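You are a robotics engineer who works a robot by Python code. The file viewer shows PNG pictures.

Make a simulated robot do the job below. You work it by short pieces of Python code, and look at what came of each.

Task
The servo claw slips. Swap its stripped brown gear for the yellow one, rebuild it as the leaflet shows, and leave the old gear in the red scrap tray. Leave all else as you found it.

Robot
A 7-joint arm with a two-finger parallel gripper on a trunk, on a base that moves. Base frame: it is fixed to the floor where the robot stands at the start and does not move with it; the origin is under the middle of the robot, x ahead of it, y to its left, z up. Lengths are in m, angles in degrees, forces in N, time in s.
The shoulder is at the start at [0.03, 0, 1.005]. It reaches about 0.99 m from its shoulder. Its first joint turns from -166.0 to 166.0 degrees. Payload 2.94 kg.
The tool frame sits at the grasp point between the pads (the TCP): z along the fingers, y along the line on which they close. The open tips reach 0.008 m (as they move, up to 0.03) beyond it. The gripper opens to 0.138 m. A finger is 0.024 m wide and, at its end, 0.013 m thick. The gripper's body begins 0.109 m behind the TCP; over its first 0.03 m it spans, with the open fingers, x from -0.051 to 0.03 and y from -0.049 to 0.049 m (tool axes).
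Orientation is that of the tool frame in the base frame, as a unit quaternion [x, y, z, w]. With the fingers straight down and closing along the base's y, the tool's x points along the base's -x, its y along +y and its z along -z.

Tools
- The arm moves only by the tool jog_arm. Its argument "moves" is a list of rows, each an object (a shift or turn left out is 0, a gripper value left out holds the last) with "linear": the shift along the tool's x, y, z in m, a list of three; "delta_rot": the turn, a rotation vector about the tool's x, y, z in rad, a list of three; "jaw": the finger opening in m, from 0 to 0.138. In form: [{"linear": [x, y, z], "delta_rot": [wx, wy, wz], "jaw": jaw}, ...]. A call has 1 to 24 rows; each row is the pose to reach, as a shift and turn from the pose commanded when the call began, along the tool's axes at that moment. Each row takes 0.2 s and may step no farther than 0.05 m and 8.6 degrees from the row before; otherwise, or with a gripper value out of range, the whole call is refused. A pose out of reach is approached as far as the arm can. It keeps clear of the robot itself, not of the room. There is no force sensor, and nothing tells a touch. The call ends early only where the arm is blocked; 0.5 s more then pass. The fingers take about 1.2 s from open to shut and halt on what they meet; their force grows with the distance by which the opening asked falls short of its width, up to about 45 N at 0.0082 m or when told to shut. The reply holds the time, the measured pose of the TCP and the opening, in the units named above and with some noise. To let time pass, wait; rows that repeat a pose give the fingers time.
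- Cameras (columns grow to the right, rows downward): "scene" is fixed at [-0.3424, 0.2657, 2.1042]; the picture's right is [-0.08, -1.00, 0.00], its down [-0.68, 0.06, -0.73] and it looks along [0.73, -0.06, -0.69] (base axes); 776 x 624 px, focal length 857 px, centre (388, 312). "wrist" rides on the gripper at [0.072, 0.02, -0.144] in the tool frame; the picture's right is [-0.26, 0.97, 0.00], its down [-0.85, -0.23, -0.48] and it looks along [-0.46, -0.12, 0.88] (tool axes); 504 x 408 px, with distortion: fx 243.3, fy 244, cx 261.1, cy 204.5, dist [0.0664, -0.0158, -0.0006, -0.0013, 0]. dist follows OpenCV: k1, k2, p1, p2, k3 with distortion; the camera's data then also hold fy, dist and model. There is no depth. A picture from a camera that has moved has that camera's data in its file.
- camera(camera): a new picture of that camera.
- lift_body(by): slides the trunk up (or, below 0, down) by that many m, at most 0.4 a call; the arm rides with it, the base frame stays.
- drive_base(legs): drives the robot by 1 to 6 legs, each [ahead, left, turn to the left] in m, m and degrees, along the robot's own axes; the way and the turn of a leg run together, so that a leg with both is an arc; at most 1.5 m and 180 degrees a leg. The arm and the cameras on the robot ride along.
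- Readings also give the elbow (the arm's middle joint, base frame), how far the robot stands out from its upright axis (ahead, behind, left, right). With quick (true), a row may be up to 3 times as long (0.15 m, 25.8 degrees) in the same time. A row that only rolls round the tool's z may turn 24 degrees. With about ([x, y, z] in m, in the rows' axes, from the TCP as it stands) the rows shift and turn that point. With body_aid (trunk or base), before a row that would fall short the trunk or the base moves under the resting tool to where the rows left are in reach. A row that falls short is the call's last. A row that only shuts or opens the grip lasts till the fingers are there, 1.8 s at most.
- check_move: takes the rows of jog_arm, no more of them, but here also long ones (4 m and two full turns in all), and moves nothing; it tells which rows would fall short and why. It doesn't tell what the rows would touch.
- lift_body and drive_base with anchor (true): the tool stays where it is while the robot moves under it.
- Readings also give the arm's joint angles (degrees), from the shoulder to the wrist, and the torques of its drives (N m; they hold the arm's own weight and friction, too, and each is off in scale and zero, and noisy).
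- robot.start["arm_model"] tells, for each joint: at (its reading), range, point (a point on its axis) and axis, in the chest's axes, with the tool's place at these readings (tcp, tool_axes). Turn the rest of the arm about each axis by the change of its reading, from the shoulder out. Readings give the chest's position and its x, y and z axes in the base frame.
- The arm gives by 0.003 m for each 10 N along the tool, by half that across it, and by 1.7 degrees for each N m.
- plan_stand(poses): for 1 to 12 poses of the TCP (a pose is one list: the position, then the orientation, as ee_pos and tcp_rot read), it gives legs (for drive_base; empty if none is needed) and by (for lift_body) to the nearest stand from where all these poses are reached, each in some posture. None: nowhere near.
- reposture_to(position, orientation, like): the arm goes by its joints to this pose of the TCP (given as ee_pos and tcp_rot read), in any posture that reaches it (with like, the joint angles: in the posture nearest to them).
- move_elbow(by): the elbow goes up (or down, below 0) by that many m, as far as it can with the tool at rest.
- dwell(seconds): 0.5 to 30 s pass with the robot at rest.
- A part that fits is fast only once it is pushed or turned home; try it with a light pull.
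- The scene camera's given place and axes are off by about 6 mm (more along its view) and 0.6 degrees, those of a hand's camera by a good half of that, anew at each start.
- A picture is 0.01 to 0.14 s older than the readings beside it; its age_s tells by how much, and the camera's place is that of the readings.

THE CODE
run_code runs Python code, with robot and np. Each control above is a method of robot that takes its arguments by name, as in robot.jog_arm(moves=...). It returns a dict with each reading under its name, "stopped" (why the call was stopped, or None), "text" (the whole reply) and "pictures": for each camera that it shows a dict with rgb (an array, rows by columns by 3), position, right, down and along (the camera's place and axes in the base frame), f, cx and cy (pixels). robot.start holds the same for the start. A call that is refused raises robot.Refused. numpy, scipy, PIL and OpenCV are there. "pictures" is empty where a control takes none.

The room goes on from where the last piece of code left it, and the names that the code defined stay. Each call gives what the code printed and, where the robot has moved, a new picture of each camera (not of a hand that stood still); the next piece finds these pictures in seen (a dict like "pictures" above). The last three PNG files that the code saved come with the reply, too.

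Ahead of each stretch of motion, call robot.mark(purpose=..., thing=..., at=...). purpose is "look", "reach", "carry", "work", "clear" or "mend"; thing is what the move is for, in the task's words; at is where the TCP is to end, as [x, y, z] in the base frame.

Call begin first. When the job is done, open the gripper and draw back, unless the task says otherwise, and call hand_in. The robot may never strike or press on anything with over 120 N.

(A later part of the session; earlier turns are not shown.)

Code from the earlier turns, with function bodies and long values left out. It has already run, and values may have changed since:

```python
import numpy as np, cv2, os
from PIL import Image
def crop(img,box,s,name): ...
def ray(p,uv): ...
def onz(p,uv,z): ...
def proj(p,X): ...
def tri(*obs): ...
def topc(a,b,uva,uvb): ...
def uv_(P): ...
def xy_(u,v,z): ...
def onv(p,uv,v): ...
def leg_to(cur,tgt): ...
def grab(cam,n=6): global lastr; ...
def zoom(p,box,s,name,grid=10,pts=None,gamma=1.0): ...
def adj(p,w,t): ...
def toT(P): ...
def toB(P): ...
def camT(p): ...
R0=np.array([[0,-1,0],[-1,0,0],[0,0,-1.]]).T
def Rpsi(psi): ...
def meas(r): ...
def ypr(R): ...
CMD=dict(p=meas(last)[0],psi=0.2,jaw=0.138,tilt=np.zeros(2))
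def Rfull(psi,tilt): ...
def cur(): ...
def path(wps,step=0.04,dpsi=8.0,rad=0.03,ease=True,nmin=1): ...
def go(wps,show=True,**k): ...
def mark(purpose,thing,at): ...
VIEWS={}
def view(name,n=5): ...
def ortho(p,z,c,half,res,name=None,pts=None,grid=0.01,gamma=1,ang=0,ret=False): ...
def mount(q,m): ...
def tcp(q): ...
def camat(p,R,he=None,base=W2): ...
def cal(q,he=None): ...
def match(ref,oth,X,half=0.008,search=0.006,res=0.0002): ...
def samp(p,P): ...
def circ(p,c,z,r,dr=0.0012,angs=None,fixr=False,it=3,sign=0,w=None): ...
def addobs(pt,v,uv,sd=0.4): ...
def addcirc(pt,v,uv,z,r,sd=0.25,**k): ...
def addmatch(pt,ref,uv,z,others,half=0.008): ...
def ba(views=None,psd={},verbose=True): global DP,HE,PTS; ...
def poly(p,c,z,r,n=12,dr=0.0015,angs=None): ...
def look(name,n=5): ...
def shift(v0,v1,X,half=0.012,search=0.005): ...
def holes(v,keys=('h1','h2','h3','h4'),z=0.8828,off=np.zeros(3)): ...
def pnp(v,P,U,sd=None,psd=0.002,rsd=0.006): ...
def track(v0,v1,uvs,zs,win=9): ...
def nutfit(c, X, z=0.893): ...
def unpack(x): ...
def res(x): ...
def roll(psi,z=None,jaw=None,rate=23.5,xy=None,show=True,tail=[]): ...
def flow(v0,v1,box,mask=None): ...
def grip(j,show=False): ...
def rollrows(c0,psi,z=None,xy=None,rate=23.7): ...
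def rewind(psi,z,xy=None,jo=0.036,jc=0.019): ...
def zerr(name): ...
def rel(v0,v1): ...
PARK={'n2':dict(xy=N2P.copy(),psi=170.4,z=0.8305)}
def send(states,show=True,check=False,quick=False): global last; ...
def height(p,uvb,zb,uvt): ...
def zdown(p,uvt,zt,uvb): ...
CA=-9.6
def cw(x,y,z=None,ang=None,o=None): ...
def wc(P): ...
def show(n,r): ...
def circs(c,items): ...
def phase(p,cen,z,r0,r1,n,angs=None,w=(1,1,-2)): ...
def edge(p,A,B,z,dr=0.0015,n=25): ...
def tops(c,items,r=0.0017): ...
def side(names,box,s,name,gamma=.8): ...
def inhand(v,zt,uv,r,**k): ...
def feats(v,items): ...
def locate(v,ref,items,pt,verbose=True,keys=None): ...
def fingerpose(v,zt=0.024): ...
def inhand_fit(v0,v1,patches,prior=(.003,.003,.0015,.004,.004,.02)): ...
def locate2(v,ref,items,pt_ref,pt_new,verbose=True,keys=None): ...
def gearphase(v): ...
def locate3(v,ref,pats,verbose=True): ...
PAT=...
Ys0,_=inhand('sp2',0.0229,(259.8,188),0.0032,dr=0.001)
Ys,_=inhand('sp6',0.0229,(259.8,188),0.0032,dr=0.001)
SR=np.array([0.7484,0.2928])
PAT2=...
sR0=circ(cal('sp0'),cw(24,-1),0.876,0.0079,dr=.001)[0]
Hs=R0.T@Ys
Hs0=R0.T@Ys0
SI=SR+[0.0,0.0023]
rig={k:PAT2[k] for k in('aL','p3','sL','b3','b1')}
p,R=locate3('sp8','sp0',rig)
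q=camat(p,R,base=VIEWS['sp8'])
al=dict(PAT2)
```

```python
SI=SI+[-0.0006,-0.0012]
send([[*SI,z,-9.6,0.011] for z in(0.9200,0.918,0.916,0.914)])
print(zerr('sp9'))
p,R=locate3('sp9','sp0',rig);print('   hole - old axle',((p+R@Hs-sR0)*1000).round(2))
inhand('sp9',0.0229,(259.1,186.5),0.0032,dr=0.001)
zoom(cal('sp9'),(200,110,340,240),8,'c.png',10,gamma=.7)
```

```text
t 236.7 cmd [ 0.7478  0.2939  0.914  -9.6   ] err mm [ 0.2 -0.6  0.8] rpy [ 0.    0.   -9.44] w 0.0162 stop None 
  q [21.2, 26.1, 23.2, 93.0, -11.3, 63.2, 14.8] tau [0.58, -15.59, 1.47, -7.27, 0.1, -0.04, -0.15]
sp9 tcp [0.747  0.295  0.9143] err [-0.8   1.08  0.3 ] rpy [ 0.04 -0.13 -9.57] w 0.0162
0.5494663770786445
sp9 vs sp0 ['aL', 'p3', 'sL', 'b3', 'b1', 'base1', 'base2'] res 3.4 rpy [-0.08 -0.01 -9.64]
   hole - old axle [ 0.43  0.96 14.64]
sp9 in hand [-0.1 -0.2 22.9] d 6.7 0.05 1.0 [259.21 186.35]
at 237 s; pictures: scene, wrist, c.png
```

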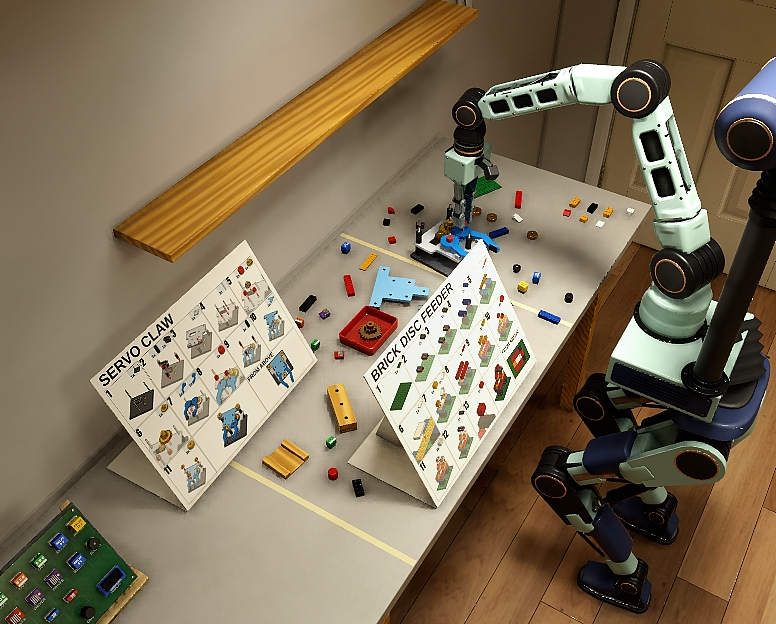

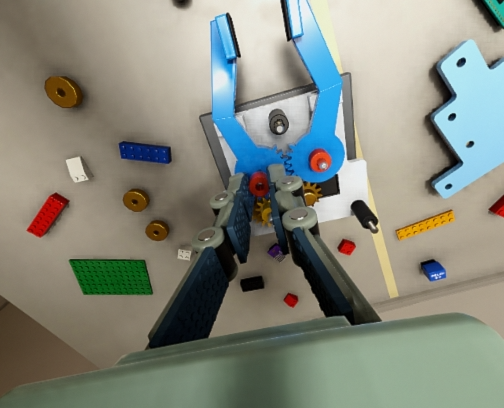

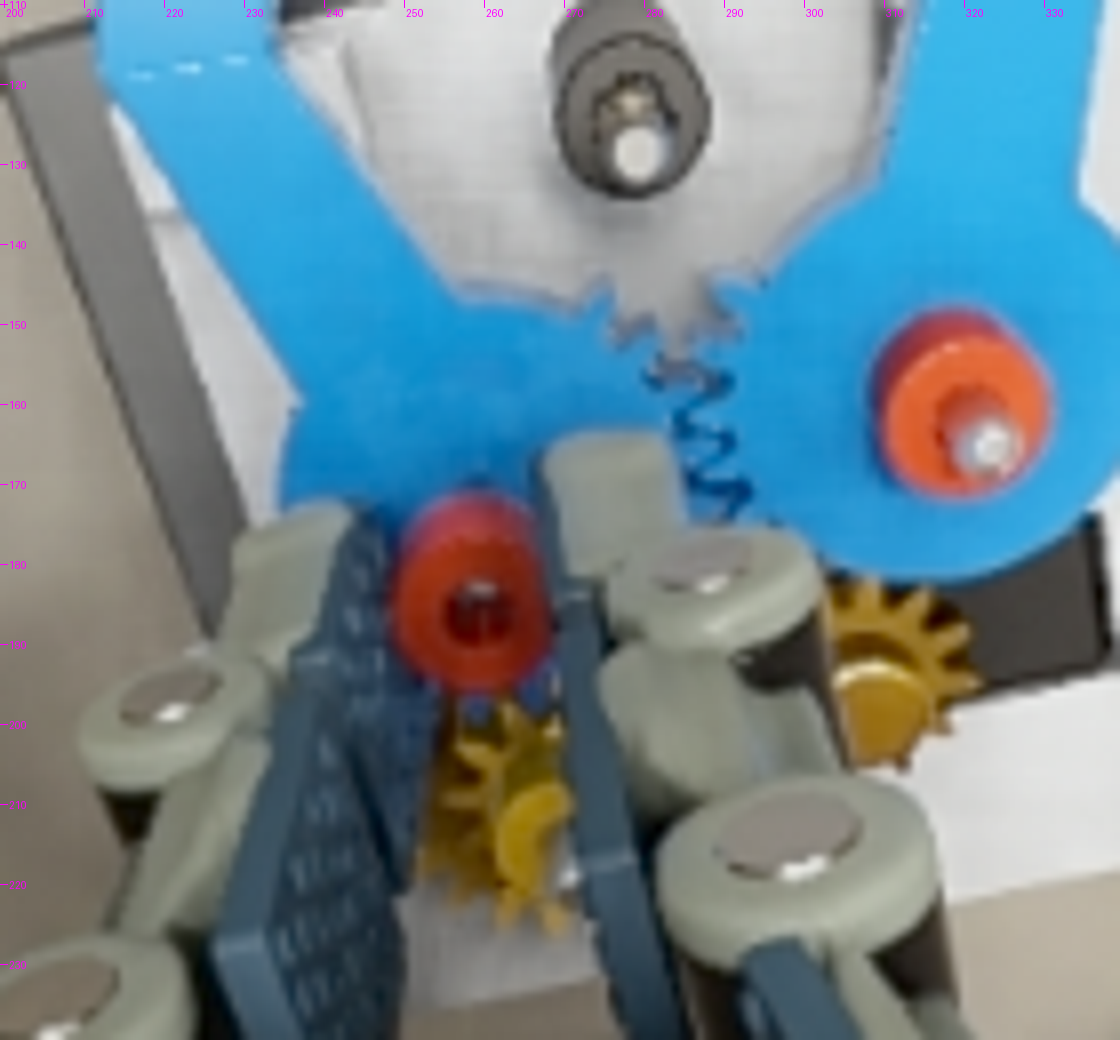

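```python
import inspect
print(cur(), CMD)
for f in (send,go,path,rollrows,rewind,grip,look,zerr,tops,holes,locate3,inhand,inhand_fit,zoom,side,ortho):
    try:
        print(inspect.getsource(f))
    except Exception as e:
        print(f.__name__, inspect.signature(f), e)
print(list(VIEWS.keys()))
```

```text
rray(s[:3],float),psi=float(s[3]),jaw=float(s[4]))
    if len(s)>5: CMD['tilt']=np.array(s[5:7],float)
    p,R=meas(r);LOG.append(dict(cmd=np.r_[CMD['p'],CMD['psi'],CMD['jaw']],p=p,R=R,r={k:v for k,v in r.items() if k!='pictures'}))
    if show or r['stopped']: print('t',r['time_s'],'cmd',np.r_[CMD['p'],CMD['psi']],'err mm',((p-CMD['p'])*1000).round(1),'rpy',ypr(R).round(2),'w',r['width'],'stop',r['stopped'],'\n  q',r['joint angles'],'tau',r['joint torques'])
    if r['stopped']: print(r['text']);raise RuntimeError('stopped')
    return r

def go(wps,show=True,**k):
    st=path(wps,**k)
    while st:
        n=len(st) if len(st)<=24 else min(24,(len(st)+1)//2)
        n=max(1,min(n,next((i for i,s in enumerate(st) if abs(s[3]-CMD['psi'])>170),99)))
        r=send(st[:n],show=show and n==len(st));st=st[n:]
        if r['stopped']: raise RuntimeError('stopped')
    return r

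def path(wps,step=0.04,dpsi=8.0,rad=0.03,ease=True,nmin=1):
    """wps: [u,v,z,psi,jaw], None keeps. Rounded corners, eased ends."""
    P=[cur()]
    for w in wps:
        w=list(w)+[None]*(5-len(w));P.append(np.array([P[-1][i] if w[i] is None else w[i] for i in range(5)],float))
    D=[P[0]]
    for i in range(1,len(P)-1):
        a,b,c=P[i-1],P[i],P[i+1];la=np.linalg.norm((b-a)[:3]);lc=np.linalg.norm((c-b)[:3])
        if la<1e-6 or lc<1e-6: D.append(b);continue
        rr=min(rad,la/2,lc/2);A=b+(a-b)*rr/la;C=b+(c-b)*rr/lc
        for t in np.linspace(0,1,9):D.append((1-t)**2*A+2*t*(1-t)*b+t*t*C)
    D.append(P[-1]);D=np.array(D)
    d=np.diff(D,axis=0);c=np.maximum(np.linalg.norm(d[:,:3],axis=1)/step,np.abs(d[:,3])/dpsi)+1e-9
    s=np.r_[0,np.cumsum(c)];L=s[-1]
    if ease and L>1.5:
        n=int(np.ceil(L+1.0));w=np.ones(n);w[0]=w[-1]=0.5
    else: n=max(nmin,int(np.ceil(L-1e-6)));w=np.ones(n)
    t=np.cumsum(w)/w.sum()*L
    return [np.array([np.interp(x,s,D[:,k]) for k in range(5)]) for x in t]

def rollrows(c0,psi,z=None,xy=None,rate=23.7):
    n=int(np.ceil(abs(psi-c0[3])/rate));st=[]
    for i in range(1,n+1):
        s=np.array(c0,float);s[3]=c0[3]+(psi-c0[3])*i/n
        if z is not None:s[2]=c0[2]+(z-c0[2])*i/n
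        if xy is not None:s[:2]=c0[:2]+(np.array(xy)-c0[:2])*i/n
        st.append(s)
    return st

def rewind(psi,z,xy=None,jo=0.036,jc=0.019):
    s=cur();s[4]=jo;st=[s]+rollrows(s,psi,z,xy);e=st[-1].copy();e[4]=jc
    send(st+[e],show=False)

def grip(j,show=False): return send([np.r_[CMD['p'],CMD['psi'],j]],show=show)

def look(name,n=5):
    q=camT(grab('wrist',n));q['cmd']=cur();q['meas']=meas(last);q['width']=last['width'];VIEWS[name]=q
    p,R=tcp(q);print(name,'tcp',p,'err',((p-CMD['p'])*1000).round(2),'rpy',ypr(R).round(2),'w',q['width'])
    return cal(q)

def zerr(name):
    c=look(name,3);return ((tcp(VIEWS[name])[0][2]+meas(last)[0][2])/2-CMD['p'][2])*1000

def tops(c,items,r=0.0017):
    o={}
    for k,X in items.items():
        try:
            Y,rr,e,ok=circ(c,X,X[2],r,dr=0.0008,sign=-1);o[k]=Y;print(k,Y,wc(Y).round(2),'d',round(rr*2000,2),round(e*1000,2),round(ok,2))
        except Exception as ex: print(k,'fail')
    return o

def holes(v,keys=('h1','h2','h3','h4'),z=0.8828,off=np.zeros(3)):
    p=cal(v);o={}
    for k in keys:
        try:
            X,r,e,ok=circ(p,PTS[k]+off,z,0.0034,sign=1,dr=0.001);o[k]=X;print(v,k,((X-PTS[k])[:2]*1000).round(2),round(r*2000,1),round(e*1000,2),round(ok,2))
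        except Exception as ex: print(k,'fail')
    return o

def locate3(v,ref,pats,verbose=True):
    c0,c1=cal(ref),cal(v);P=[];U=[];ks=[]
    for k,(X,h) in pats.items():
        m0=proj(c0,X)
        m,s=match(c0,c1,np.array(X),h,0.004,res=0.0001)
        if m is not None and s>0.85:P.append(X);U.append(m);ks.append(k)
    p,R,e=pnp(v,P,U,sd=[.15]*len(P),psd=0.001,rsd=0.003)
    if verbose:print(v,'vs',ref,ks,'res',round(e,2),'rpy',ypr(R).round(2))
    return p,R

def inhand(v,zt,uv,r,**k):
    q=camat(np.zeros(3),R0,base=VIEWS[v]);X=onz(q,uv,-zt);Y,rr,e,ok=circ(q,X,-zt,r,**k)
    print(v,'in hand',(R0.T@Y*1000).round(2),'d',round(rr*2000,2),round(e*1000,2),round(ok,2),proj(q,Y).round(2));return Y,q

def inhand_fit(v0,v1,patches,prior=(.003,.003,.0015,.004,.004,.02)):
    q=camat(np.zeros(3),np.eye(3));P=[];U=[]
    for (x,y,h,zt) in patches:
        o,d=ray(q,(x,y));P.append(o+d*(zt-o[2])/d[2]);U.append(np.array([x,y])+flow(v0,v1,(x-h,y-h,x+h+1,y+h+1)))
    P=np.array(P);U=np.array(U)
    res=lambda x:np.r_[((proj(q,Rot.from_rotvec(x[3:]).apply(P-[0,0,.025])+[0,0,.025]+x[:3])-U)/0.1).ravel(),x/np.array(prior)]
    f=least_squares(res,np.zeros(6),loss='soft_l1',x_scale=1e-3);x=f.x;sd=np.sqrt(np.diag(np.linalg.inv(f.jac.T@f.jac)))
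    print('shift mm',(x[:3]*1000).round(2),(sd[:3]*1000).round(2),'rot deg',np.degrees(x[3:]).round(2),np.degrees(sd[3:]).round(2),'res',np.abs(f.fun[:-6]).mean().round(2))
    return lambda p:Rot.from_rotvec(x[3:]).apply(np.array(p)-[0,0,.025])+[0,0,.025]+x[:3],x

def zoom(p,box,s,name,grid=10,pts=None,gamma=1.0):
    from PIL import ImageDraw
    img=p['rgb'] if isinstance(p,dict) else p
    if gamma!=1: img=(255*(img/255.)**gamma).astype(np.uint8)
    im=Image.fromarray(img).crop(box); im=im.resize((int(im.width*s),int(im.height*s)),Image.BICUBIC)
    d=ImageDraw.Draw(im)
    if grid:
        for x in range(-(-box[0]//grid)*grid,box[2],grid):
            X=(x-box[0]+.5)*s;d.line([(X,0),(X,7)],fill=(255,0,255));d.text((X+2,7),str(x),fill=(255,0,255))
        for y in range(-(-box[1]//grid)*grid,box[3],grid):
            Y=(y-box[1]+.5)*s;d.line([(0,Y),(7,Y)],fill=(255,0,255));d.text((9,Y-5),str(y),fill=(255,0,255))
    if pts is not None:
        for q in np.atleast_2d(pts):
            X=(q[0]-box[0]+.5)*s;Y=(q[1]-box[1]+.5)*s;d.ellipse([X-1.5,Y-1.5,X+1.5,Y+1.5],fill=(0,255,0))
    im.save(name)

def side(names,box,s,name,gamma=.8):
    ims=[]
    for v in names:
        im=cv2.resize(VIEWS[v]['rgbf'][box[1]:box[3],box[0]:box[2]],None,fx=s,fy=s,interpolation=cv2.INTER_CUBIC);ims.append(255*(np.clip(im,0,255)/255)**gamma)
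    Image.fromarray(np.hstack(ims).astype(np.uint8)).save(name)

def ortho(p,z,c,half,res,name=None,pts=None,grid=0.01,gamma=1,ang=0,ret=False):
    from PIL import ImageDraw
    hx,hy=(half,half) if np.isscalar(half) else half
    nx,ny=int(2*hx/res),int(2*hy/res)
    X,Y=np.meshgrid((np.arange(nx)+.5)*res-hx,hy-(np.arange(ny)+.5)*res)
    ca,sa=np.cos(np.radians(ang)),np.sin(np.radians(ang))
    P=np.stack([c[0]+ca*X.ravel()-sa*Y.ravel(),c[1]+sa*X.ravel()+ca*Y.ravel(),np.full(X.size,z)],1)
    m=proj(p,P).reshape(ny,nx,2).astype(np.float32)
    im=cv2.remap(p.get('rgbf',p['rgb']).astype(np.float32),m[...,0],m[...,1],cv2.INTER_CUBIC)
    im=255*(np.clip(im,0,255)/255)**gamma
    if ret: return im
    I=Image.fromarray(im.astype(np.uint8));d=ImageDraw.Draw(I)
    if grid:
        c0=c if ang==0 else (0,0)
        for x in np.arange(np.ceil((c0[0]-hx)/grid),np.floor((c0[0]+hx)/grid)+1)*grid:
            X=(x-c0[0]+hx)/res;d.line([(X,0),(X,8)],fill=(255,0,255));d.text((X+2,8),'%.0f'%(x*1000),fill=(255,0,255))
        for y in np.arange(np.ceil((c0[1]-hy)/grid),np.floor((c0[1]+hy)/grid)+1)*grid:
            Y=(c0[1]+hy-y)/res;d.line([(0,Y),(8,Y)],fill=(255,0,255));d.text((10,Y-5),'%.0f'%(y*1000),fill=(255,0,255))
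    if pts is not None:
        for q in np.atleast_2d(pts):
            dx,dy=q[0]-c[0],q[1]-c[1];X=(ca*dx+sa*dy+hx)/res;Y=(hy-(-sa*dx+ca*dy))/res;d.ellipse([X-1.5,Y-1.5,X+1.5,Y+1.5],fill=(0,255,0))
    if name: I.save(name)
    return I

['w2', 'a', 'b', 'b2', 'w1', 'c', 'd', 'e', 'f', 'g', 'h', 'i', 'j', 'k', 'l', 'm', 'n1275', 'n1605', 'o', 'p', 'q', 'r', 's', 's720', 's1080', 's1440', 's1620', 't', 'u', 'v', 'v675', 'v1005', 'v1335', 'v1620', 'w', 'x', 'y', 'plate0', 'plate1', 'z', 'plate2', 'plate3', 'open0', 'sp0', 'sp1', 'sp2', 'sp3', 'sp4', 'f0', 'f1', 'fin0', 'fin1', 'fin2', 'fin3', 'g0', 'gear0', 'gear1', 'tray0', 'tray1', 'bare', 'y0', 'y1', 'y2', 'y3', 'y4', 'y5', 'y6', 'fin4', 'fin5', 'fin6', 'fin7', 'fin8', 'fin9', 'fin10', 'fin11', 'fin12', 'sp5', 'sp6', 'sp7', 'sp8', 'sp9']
at 237 s; pictures: none, as the robot has not moved
```

```python
print(cur(), CMD)
c=look('sp10')
side(['sp0','sp9','sp10'],(130,60,400,330),2.2,'a.png')
for v in ('sp0','sp1','sp8','sp9','sp10'): print(v,VIEWS[v]['cmd'],tcp(VIEWS[v])[0])
p,R=locate3('sp10','sp0',rig) if 'rig' in globals() else (None,None)
print(p, (p+R@Hs-sR0)*1000)
print(rig.keys(), PAT.keys(), PAT2.keys())
```

```text
[ 0.7478  0.2939  0.914  -9.6     0.011 ] {'p': array([0.7478, 0.2939, 0.914 ]), 'psi': -9.6, 'jaw': 0.011, 'tilt': array([0., 0.])}
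sp10 tcp [0.747  0.295  0.9143] err [-0.8   1.08  0.3 ] rpy [ 0.04 -0.13 -9.57] w 0.0162
sp0 [ 0.7486  0.2932  0.92   -9.6     0.028 ] [0.7472 0.2908 0.9196]
sp1 [ 0.7486  0.2933  0.8978 -9.6     0.011 ] [0.747  0.2915 0.8989]
sp8 [ 0.7484  0.2951  0.9215 -9.6     0.011 ] [0.7473 0.2922 0.923 ]
sp9 [ 0.7478  0.2939  0.914  -9.6     0.011 ] [0.747  0.295  0.9143]
sp10 [ 0.7478  0.2939  0.914  -9.6     0.011 ] [0.747  0.295  0.9143]
sp10 vs sp0 ['aL', 'p3', 'sL', 'b3', 'b1', 'base1', 'base2'] res 3.4 rpy [-0.08 -0.01 -9.64]
[0.7482 0.2927 0.9135] [ 0.4301  0.9571 14.6386]
dict_keys(['aL', 'p3', 'sL', 'b3', 'b1', 'base1', 'base2']) dict_keys(['aL', 'aG', 'p3', 'sL', 'pin', 'w1', 'w2', 'm1', 'm2', 'b1', 'kink', 'disc']) dict_keys(['aL', 'p3', 'sL', 'b3', 'kink', 'kinkR', 'rootR', 'rootR2', 'rootL', 'b1'])
at 237 s; pictures: a.png
```

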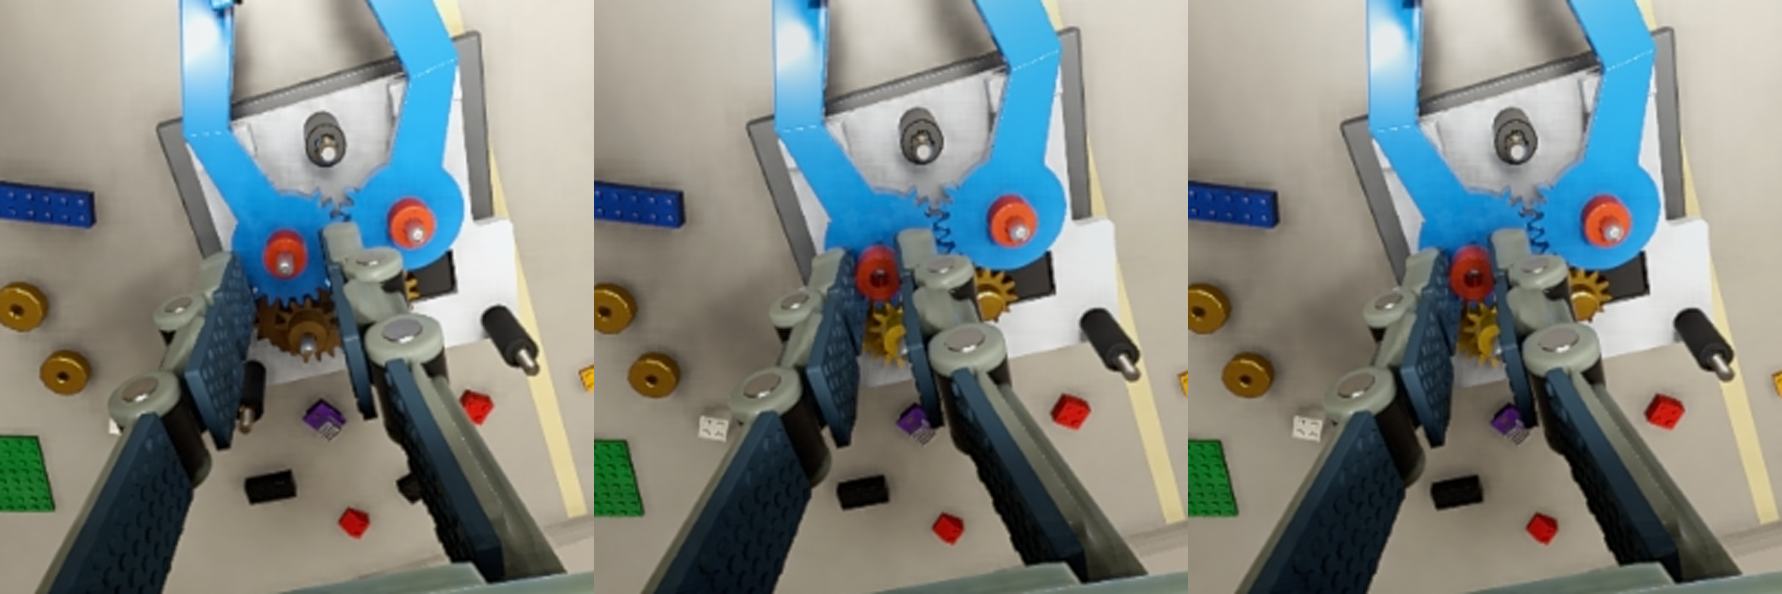

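```python
rig2={k:v for k,v in rig.items() if k not in('aL','sL')}
p,R=locate3('sp10','sp0',rig2);print((p+R@Hs-sR0)*1000)
mark('carry','red spacer',[0.7475,0.2932,0.898])
send([[0.7477,0.2936,0.909,-9.6,.011],[0.7475,0.2932,0.904,-9.6,.011],[0.7475,0.2931,0.9005,-9.6,.011]])
print(zerr('sp11'))
p,R=locate3('sp11','sp0',rig2);print((p+R@Hs-sR0)*1000)
side(['sp1','sp10','sp11'],(130,60,400,330),2.2,'a.png')
```

```text
sp10 vs sp0 ['p3', 'b3', 'b1', 'base1', 'base2'] res 0.93 rpy [-0.03 -0.09 -9.63]
[ 0.2176  0.914  14.6999]
t 237.9 cmd [ 0.7475  0.2931  0.9005 -9.6   ] err mm [-0.2 -0.4 -0.3] rpy [ 0.11 -0.04 -9.44] w 0.0162 stop None 
  q [21.0, 26.7, 22.9, 94.4, -11.6, 61.2, 15.1] tau [-0.21, -15.45, 1.46, -6.81, -0.01, -0.05, -0.02]
sp11 tcp [0.7476 0.2933 0.9   ] err [ 0.1   0.15 -0.46] rpy [ 0.09 -0.09 -9.65] w 0.0162
-0.37860803350842076
sp11 vs sp0 ['p3', 'b3', 'b1', 'base1', 'base2'] res 1.06 rpy [ 0.03 -0.1  -9.64]
[-0.061  -0.4677  1.2996]
at 238 s; pictures: scene, wrist, a.png
```

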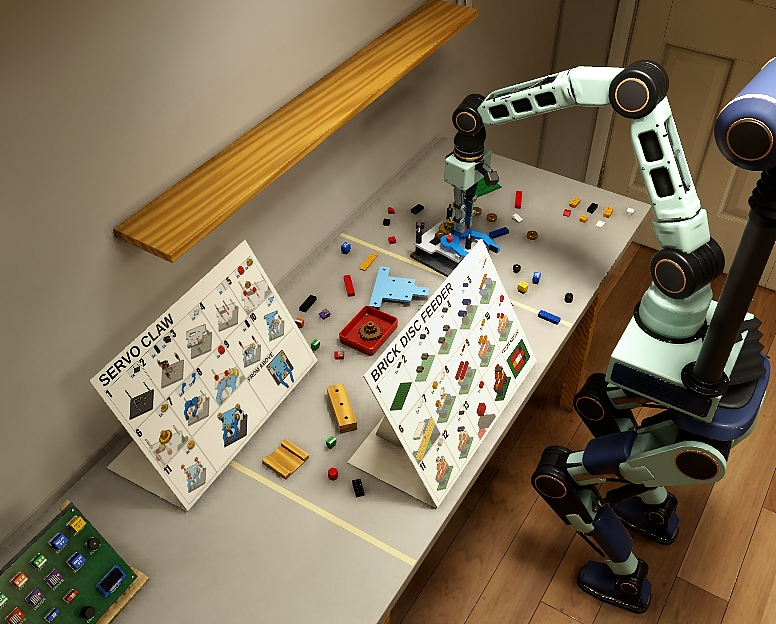

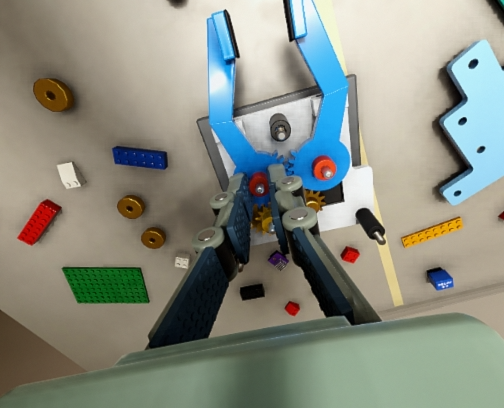

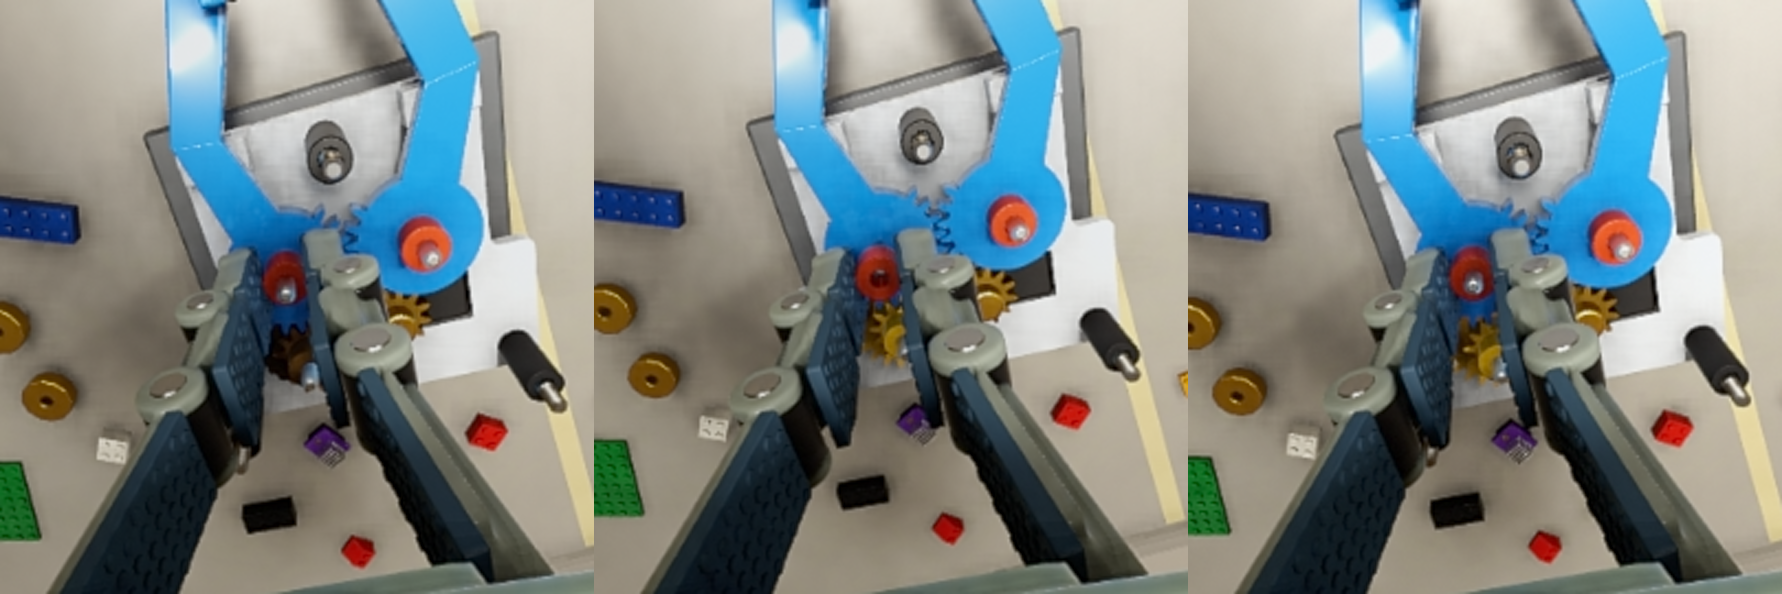

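```python
send([[0.7476,0.2934,0.8985,-9.6,.011]])
print(zerr('sp12'))
p,R=locate3('sp12','sp0',rig2);print((p+R@Hs-sR0)*1000)
mark('clear','red spacer',[0.7476,0.2934,0.925])
grip(0.028)
go([[0.7476,0.2934,0.922,-9.6,0.028]],step=0.015)
c=look('sp13')
side(['sp0','sp13'],(130,60,400,330),3,'a.png')
```

```text
t 238.4 cmd [ 0.7476  0.2934  0.8985 -9.6   ] err mm [ 0.4 -0.6 -0.6] rpy [ 0.    0.   -9.44] w 0.0162 stop None 
  q [20.8, 27.0, 22.8, 94.3, -11.7, 61.1, 15.2] tau [0.11, -15.81, 1.37, -6.52, 0.02, -0.05, -0.09]
sp12 tcp [0.7472 0.292  0.8996] err [-0.41 -1.43  1.13] rpy [-0.   -0.11 -9.57] w 0.0162
0.2657099337618485
sp12 vs sp0 ['p3', 'b3', 'b1', 'base1', 'base2'] res 1.13 rpy [-0.04 -0.1  -9.62]
[-0.7153  0.5353 -0.5963]
t 239.8 cmd [ 0.7476  0.2934  0.922  -9.6   ] err mm [-0.7 -1.3 -0.6] rpy [ 0.11 -0.04 -9.44] w 0.0277 stop None 
  q [20.9, 25.5, 23.1, 92.7, -10.9, 64.0, 14.7] tau [0.17, -16.32, 1.64, -6.75, 0.17, 0.11, -0.14]
sp13 tcp [0.7461 0.2918 0.9212] err [-1.51 -1.65 -0.81] rpy [ 0.05 -0.09 -9.6 ] w 0.0277
at 240 s; pictures: scene, wrist, a.png
```

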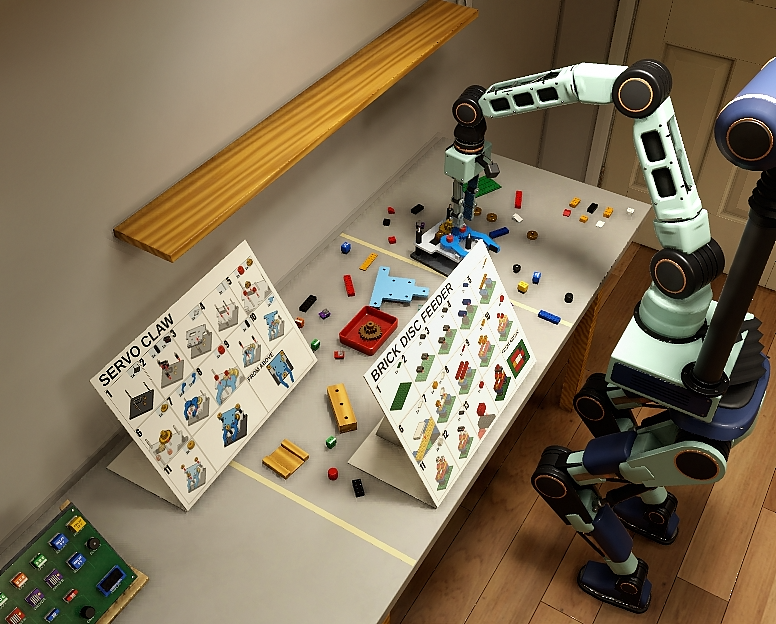

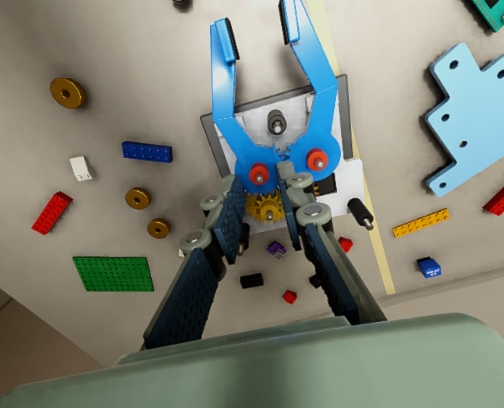

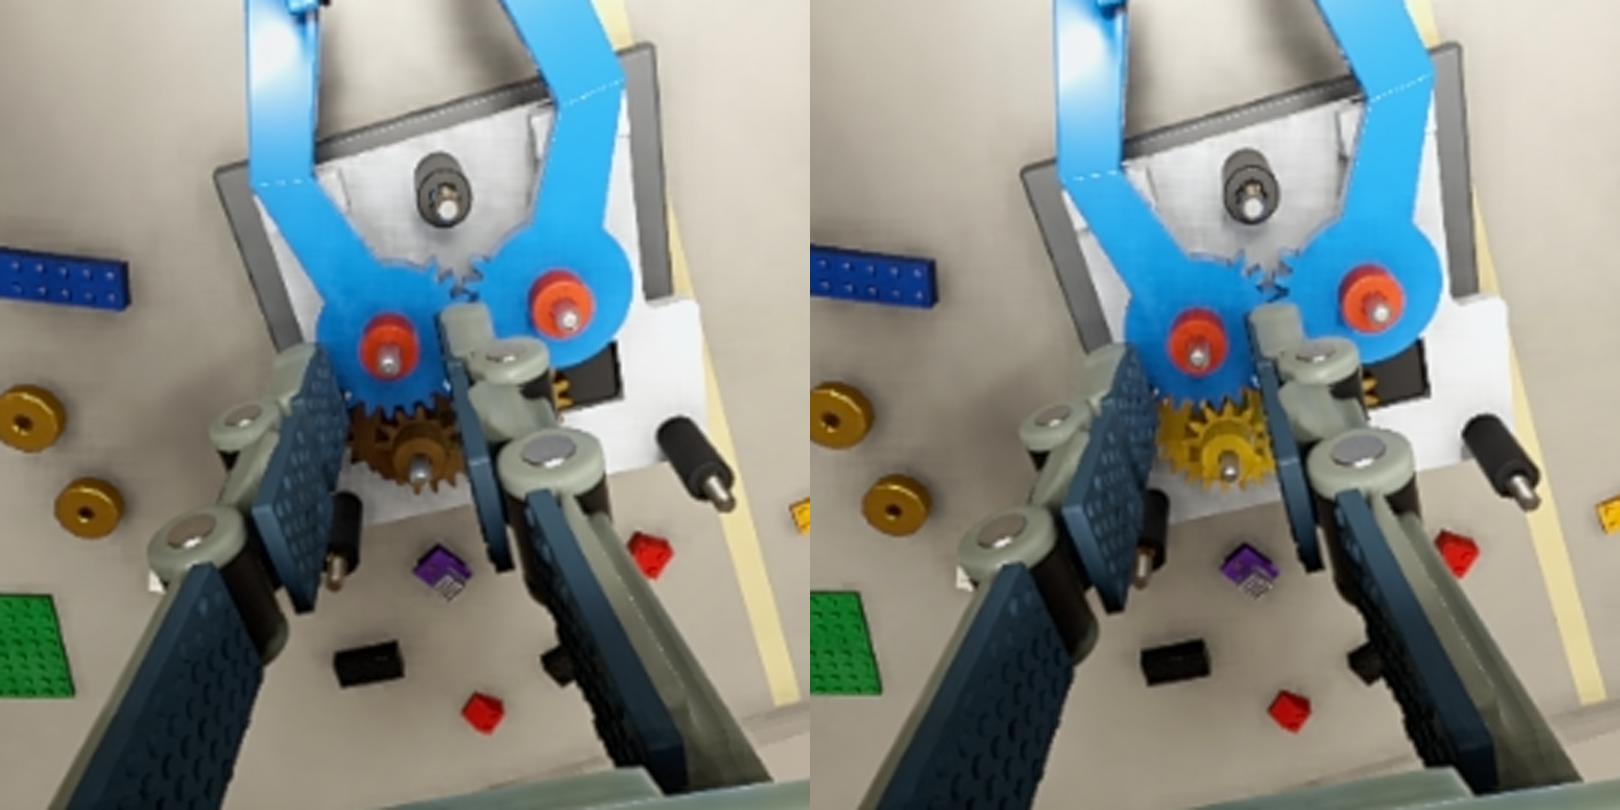

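```python
print(rig2)
c0=cal('sp0')
p,R=locate3('sp13','sp0',rig2)
c1=camat(p,R,base=VIEWS['sp13'])
items={'aL':(319.5,165.5,.885),'aR':(259.3,181.3,.885),'aG':(269.5,216.5,.885),'p3':(279,129.5,.889),'p1':(371.5,225.5,.889),'p2':(242,252,.889)}
for k,(x,y,z) in items.items():
    X=onz(c0,(x,y),z)
    m,s=match(c0,c1,X,0.0035,0.004,res=0.0001)
    Y=onz(c1,m,z)
    print(k,wc(X).round(2),(wc(Y)-wc(X)).round(2),round(s,3))
```

```text
{'p3': (array([0.7189, 0.2617, 0.889 ]), 0.003), 'b3': (array([0.7189, 0.2617, 0.8768]), 0.008), 'b1': (array([0.6783, 0.3695, 0.88  ]), 0.009), 'base1': (array([0.6475, 0.2596, 0.805 ]), 0.006), 'base2': (array([0.7856, 0.2362, 0.805 ]), 0.006)}
sp13 vs sp0 ['p3', 'b3', 'b1', 'base1', 'base2'] res 0.6 rpy [-0.01 -0.08 -9.64]
aL [-24.07  -2.05] [-1.64 -0.64] 0.971
aR [23.61 -1.52] [-1.19 -0.66] 0.938
aG [23.77 32.04] [-1.11 -0.16] 0.744
p3 [ -0.28 -36.85] [0.17 0.05] 0.965
p1 [-57.43  60.36] [0.21 0.21] 0.983
p2 [56.57 59.57] [-0.07 -0.39] 0.892
at 240 s; pictures: none, as the robot has not moved
```

```python
A={'aL':cw(-24,0,.885),'aR':cw(24,0,.885),'aG':cw(24,36,.885),'p3':cw(0,-36,.889),'p1':cw(-58,63.5,.889),'p2':cw(58,63.5,.889)}
ims=[]
for c in (c0,c1):
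    row=[]
    for k,X in A.items():
        im=ortho(c,X[2],X,0.007,0.00005,ret=True,ang=CA,gamma=.8).astype(np.uint8).copy()
        cv2.circle(im,(140,140),66,(0,255,0),1);cv2.drawMarker(im,(140,140),(255,0,255),cv2.MARKER_CROSS,10)
        row.append(im)
    ims.append(np.hstack(row))
Image.fromarray(np.vstack(ims)).save('a.png')
for k,(x,y,z) in {'deckcornerL':(355,160.5,.84),'deckedge':(343,218,.84),'servo':(336,185,.845),'notchL':(311,102,.84)}.items():
    X=onz(c0,(x,y),z)
    m,s=match(c0,c1,X,0.005,0.004,res=0.0001)
    Y=onz(c1,m,z)
    print(k,wc(X).round(2),(wc(Y)-wc(X)).round(2),round(s,3))
```

```text
deckcornerL [-63.28  20.2 ] [ 0.05 -0.42] 0.992
deckedge [-45.95  81.06] [-0.67 -0.39] 0.993
servo [-42.36  38.09] [-0.17  1.07] 0.998
notchL [-31.76 -40.76] [-0.54 -0.41] 0.94
at 240 s; pictures: a.png
```

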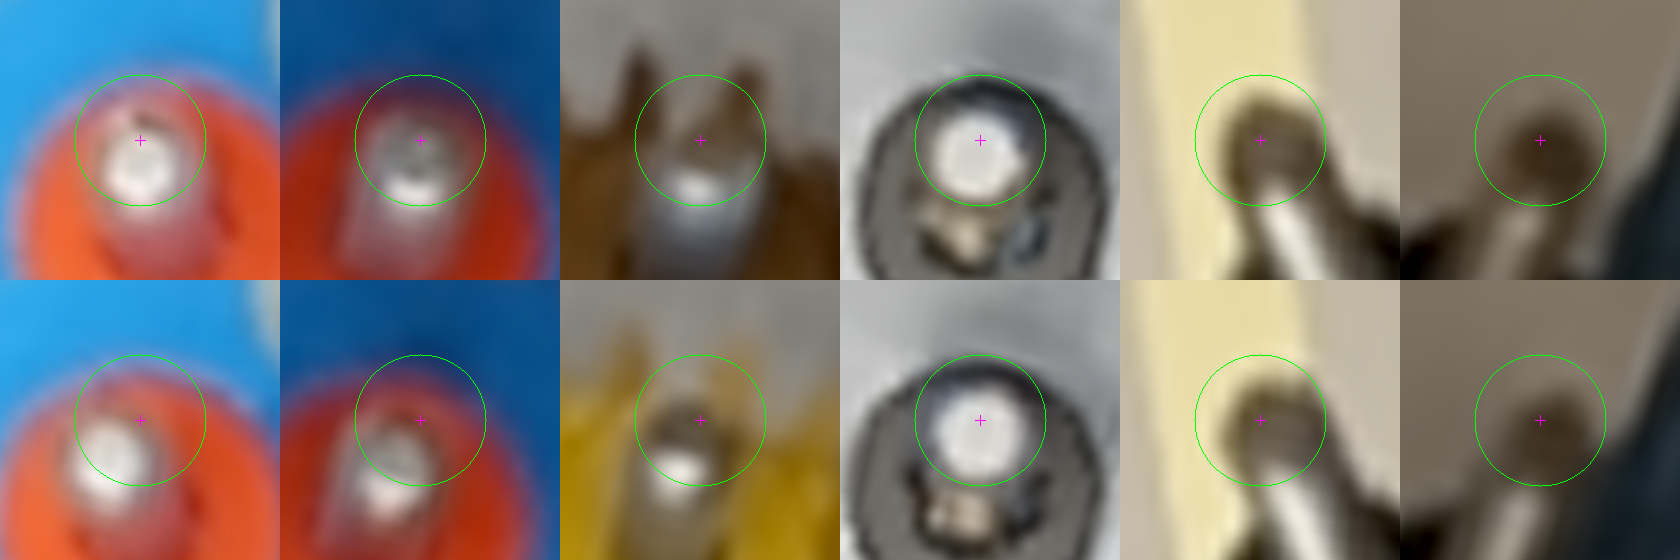

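```python
for v in ('x','y','plate0','plate1','z','plate2','plate3','open0'): print(v,VIEWS[v]['cmd'],tcp(VIEWS[v])[0],ypr(tcp(VIEWS[v])[1]).round(2),VIEWS[v]['width'])
print(PARK,PTS)
ims=[np.clip(VIEWS[v]['rgbf'],0,255).astype(np.uint8) for v in ('y','plate0','plate1','z','plate2','plate3')]
Image.fromarray(np.vstack([np.hstack(ims[:3]),np.hstack(ims[3:])])).save('a.png')
```

```text
x [ 0.73    0.3275  0.935  -9.6     0.095 ] [0.7302 0.325  0.9356] [-0.2  -0.22 -9.87] 0.0943
y [ 0.7301  0.3278  0.9006 -9.6     0.085 ] [0.7314 0.3259 0.9011] [ 0.19  0.23 -9.86] 0.0848
plate0 [ 0.7301  0.3278  0.9006 -9.6     0.064 ] [0.7298 0.3264 0.8999] [ 0.05  0.24 -9.9 ] 0.0715
plate1 [ 0.73    0.3272  0.9185 -9.7     0.064 ] [0.729  0.3265 0.9177] [ 0.18  0.14 -9.82] 0.0715
z [ 0.541   0.3529  0.846  21.3     0.064 ] [0.5428 0.3518 0.844 ] [ 0.13 -0.23 21.18] 0.0715
plate2 [ 0.541   0.3529  0.8294 21.3     0.064 ] [0.5419 0.3509 0.8338] [ 0.18 -0.06 21.17] 0.0715
plate3 [ 0.541   0.3529  0.833  21.3     0.086 ] [0.542  0.3522 0.8323] [ 0.05  0.   21.24] 0.0861
open0 [ 0.74   0.325  0.945 -9.6    0.1  ] [0.7392 0.3255 0.9454] [-0.14 -0.14 -9.63] 0.0995
{'n2': {'xy': array([0.905, 0.33 ]), 'psi': 170.4, 'z': 0.8305}, 'n1': {'xy': array([0.9  , 0.287]), 'psi': 155.4, 'z': 0.831}, 'n3': {'xy': array([0.888, 0.172]), 'psi': 125.4, 'z': 0.831}, 'plate': {'xy': array([0.541 , 0.3529]), 'psi': 21.3, 'z': 0.8335}, 'spacer': {'xy': array([0.825, 0.195]), 'psi': -9.6, 'z': 0.831}, 'finger': {'xy': array([0.915, 0.06 ]), 'psi': 120, 'z': 0.8305}} {'h1': array([0.7483, 0.2929, 0.8828]), 'h2': array([0.7543, 0.3283, 0.883 ]), 'h3': array([0.7012, 0.3008, 0.883 ]), 'h4': array([0.7072, 0.3363, 0.8825]), 'n1': array([0.6779, 0.3692, 0.8931]), 'n2': array([0.7923, 0.3501, 0.8929]), 'n3': array([0.7186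, 0.2611, 0.8932]), 'gc1': array([0.954 , 0.369 , 0.7987]), 'gc2': array([1.0369, 0.3211, 0.7997]), 'gc3': array([0.9801, 0.4225, 0.7998]), 'blk': array([0.838 , 0.4617, 0.8037]), 'red': array([1.0064, 0.2611, 0.8007])}
at 240 s; pictures: a.png
```

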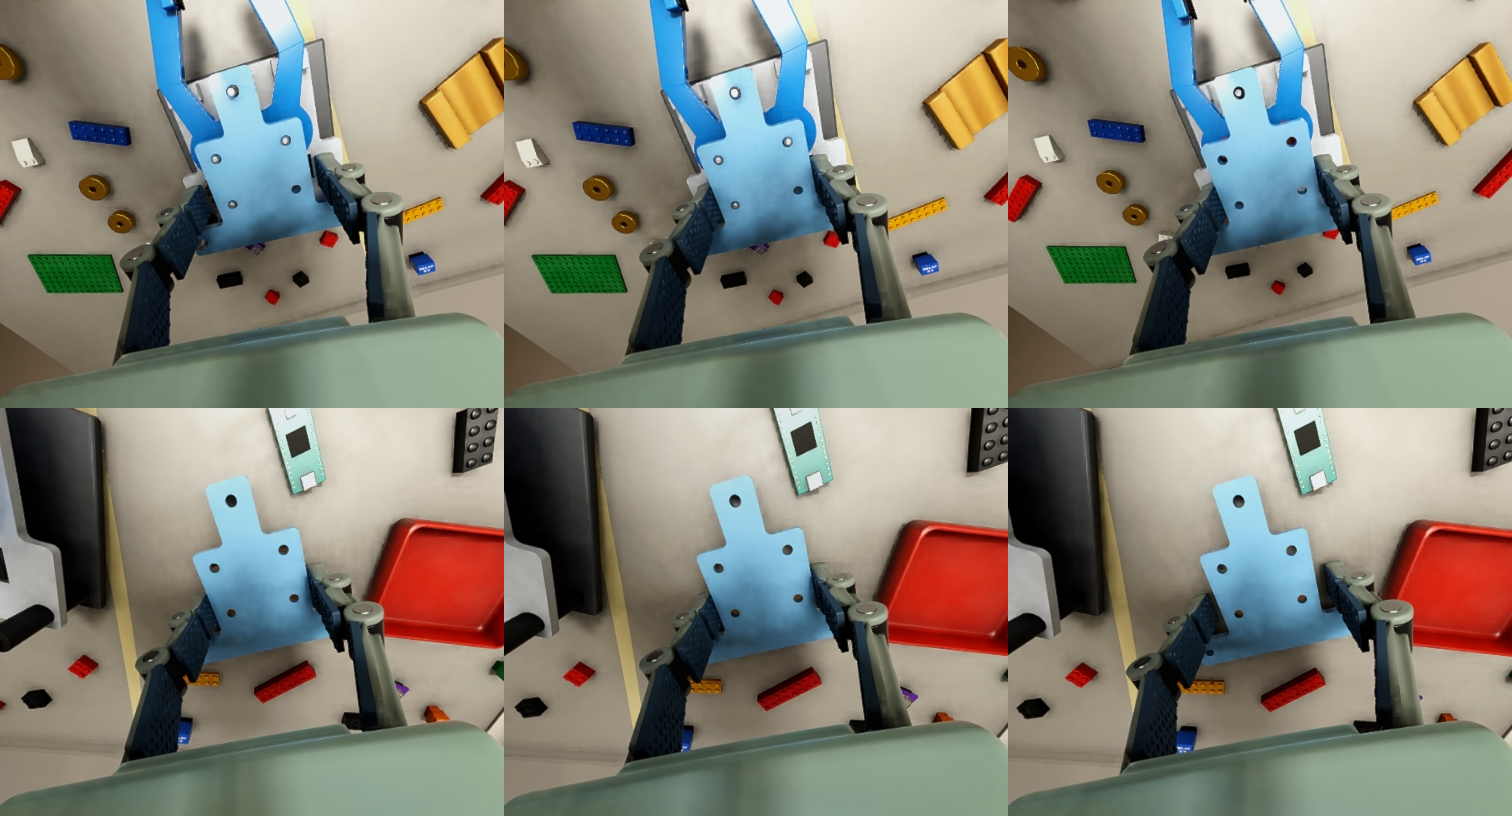

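```python
mark('reach','top plate',[0.541,0.3529,0.833])
go([[0.742,0.295,0.942,-9.6,0.034],[0.575,0.345,0.938,17,0.086],[0.541,0.3529,0.90,21.3,0.086],[0.541,0.3529,0.866,21.3,0.086]],step=0.04,rad=0.03)
c=look('plate4')
c3=cal('plate3')
HP={}
for k,uv in {'t':(230,93),'h1':(214,160.5),'h3':(283,142),'h2':(230.5,205.5),'h4':(294,191)}.items():
    X=onz(c3,uv,0.8148)
    Y,r,e,ok=circ(c3,X,0.8148,0.0034,sign=1,dr=0.001);HP[k]=Y
    try:
        Z,r2,e2,ok2=circ(c,Y,0.8148,0.0034,sign=1,dr=0.0015)
        print(k,Y,round(r*2000,2),((Z-Y)*1000).round(2),round(r2*2000,2),ok2)
    except Exception as ex: print(k,'fail')
```

```text
t 241.9 cmd [ 0.541   0.3529  0.866  21.3   ] err mm [ 0.9  1.5 -0.3] rpy [ 0.18 -0.14 21.14] w 0.0853 stop None 
  q [0.4, 43.8, 29.3, 74.4, -21.8, 67.2, 9.6] tau [0.94, -19.94, 2.9, -6.49, 0.17, -0.04, -0.1]
plate4 tcp [0.5414 0.3541 0.8663] err [0.36 1.24 0.35] rpy [ 0.28 -0.24 21.01] w 0.0853
t [0.5659 0.2918 0.8148] 6.86 [-1.07  0.22  0.  ] 6.74 1.0
h1 [0.5753 0.3344 0.8148] 6.83 [-1.14  0.28  0.  ] 6.73 1.0
h3 [0.5302 0.3168 0.8148] 6.92 [-1.24  0.28  0.  ] 6.79 1.0
h2 [0.5622 0.3681 0.8148] 6.66 [-1.15  0.5   0.  ] 6.74 1.0
h4 [0.5171 0.3506 0.8148] 6.76 [-1.27  0.4   0.  ] 6.78 1.0
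at 242 s; pictures: scene, wrist
```

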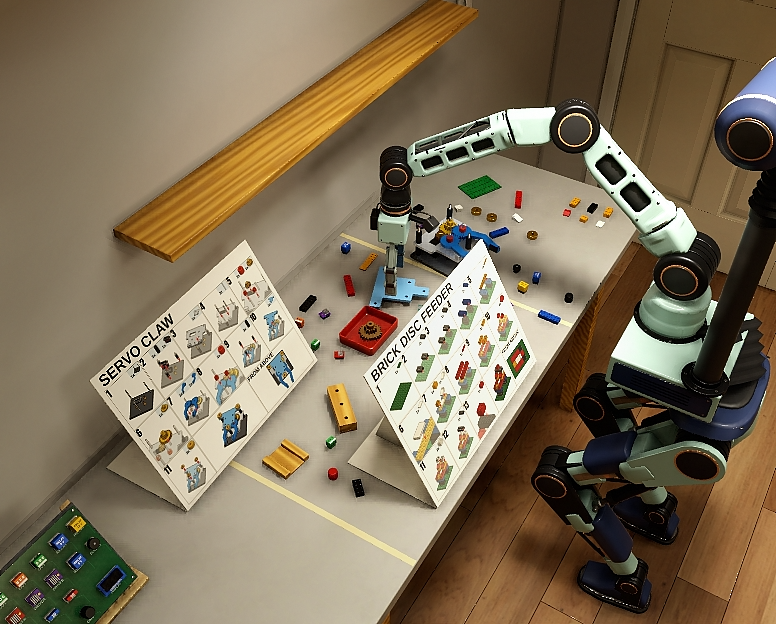

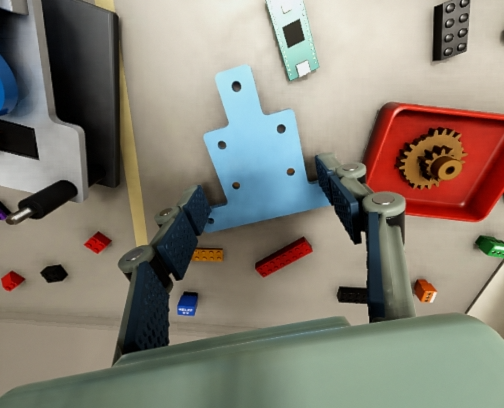

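```python
go([[0.5407,0.352,0.8332,21.3,0.086]],step=0.018)
c=look('plate5')
for k,Y in HP.items():
    Z,r2,e2,ok2=circ(c,Y,0.8148,0.0034,sign=1,dr=0.0015)
    print(k,proj(c,Z).round(1),proj(c3,Y).round(1))
side(['plate2','plate3','plate5'],(130,50,400,300),2.2,'a.png')
```

```text
t 242.9 cmd [ 0.5407  0.352   0.8332 21.3   ] err mm [-0.5 -0.3  0. ] rpy [ 0.27 -0.21 21.14] w 0.0853 stop None 
  q [0.0, 45.4, 28.3, 77.0, -22.5, 62.9, 10.5] tau [0.75, -20.23, 2.96, -6.42, 0.1, -0.04, -0.13]
plate5 tcp [0.5396 0.3522 0.8342] err [-1.06  0.23  0.99] rpy [ 0.24 -0.23 20.98] w 0.0853
t [228.4  94.1] [230.2  93.1]
h1 [212.4 161.2] [213.5 160.5]
h3 [281.4 142.8] [283.  142.2]
h2 [229.6 206.1] [230.4 205.7]
h4 [292.4 191. ] [293.7 190.7]
at 243 s; pictures: scene, wrist, a.png
```

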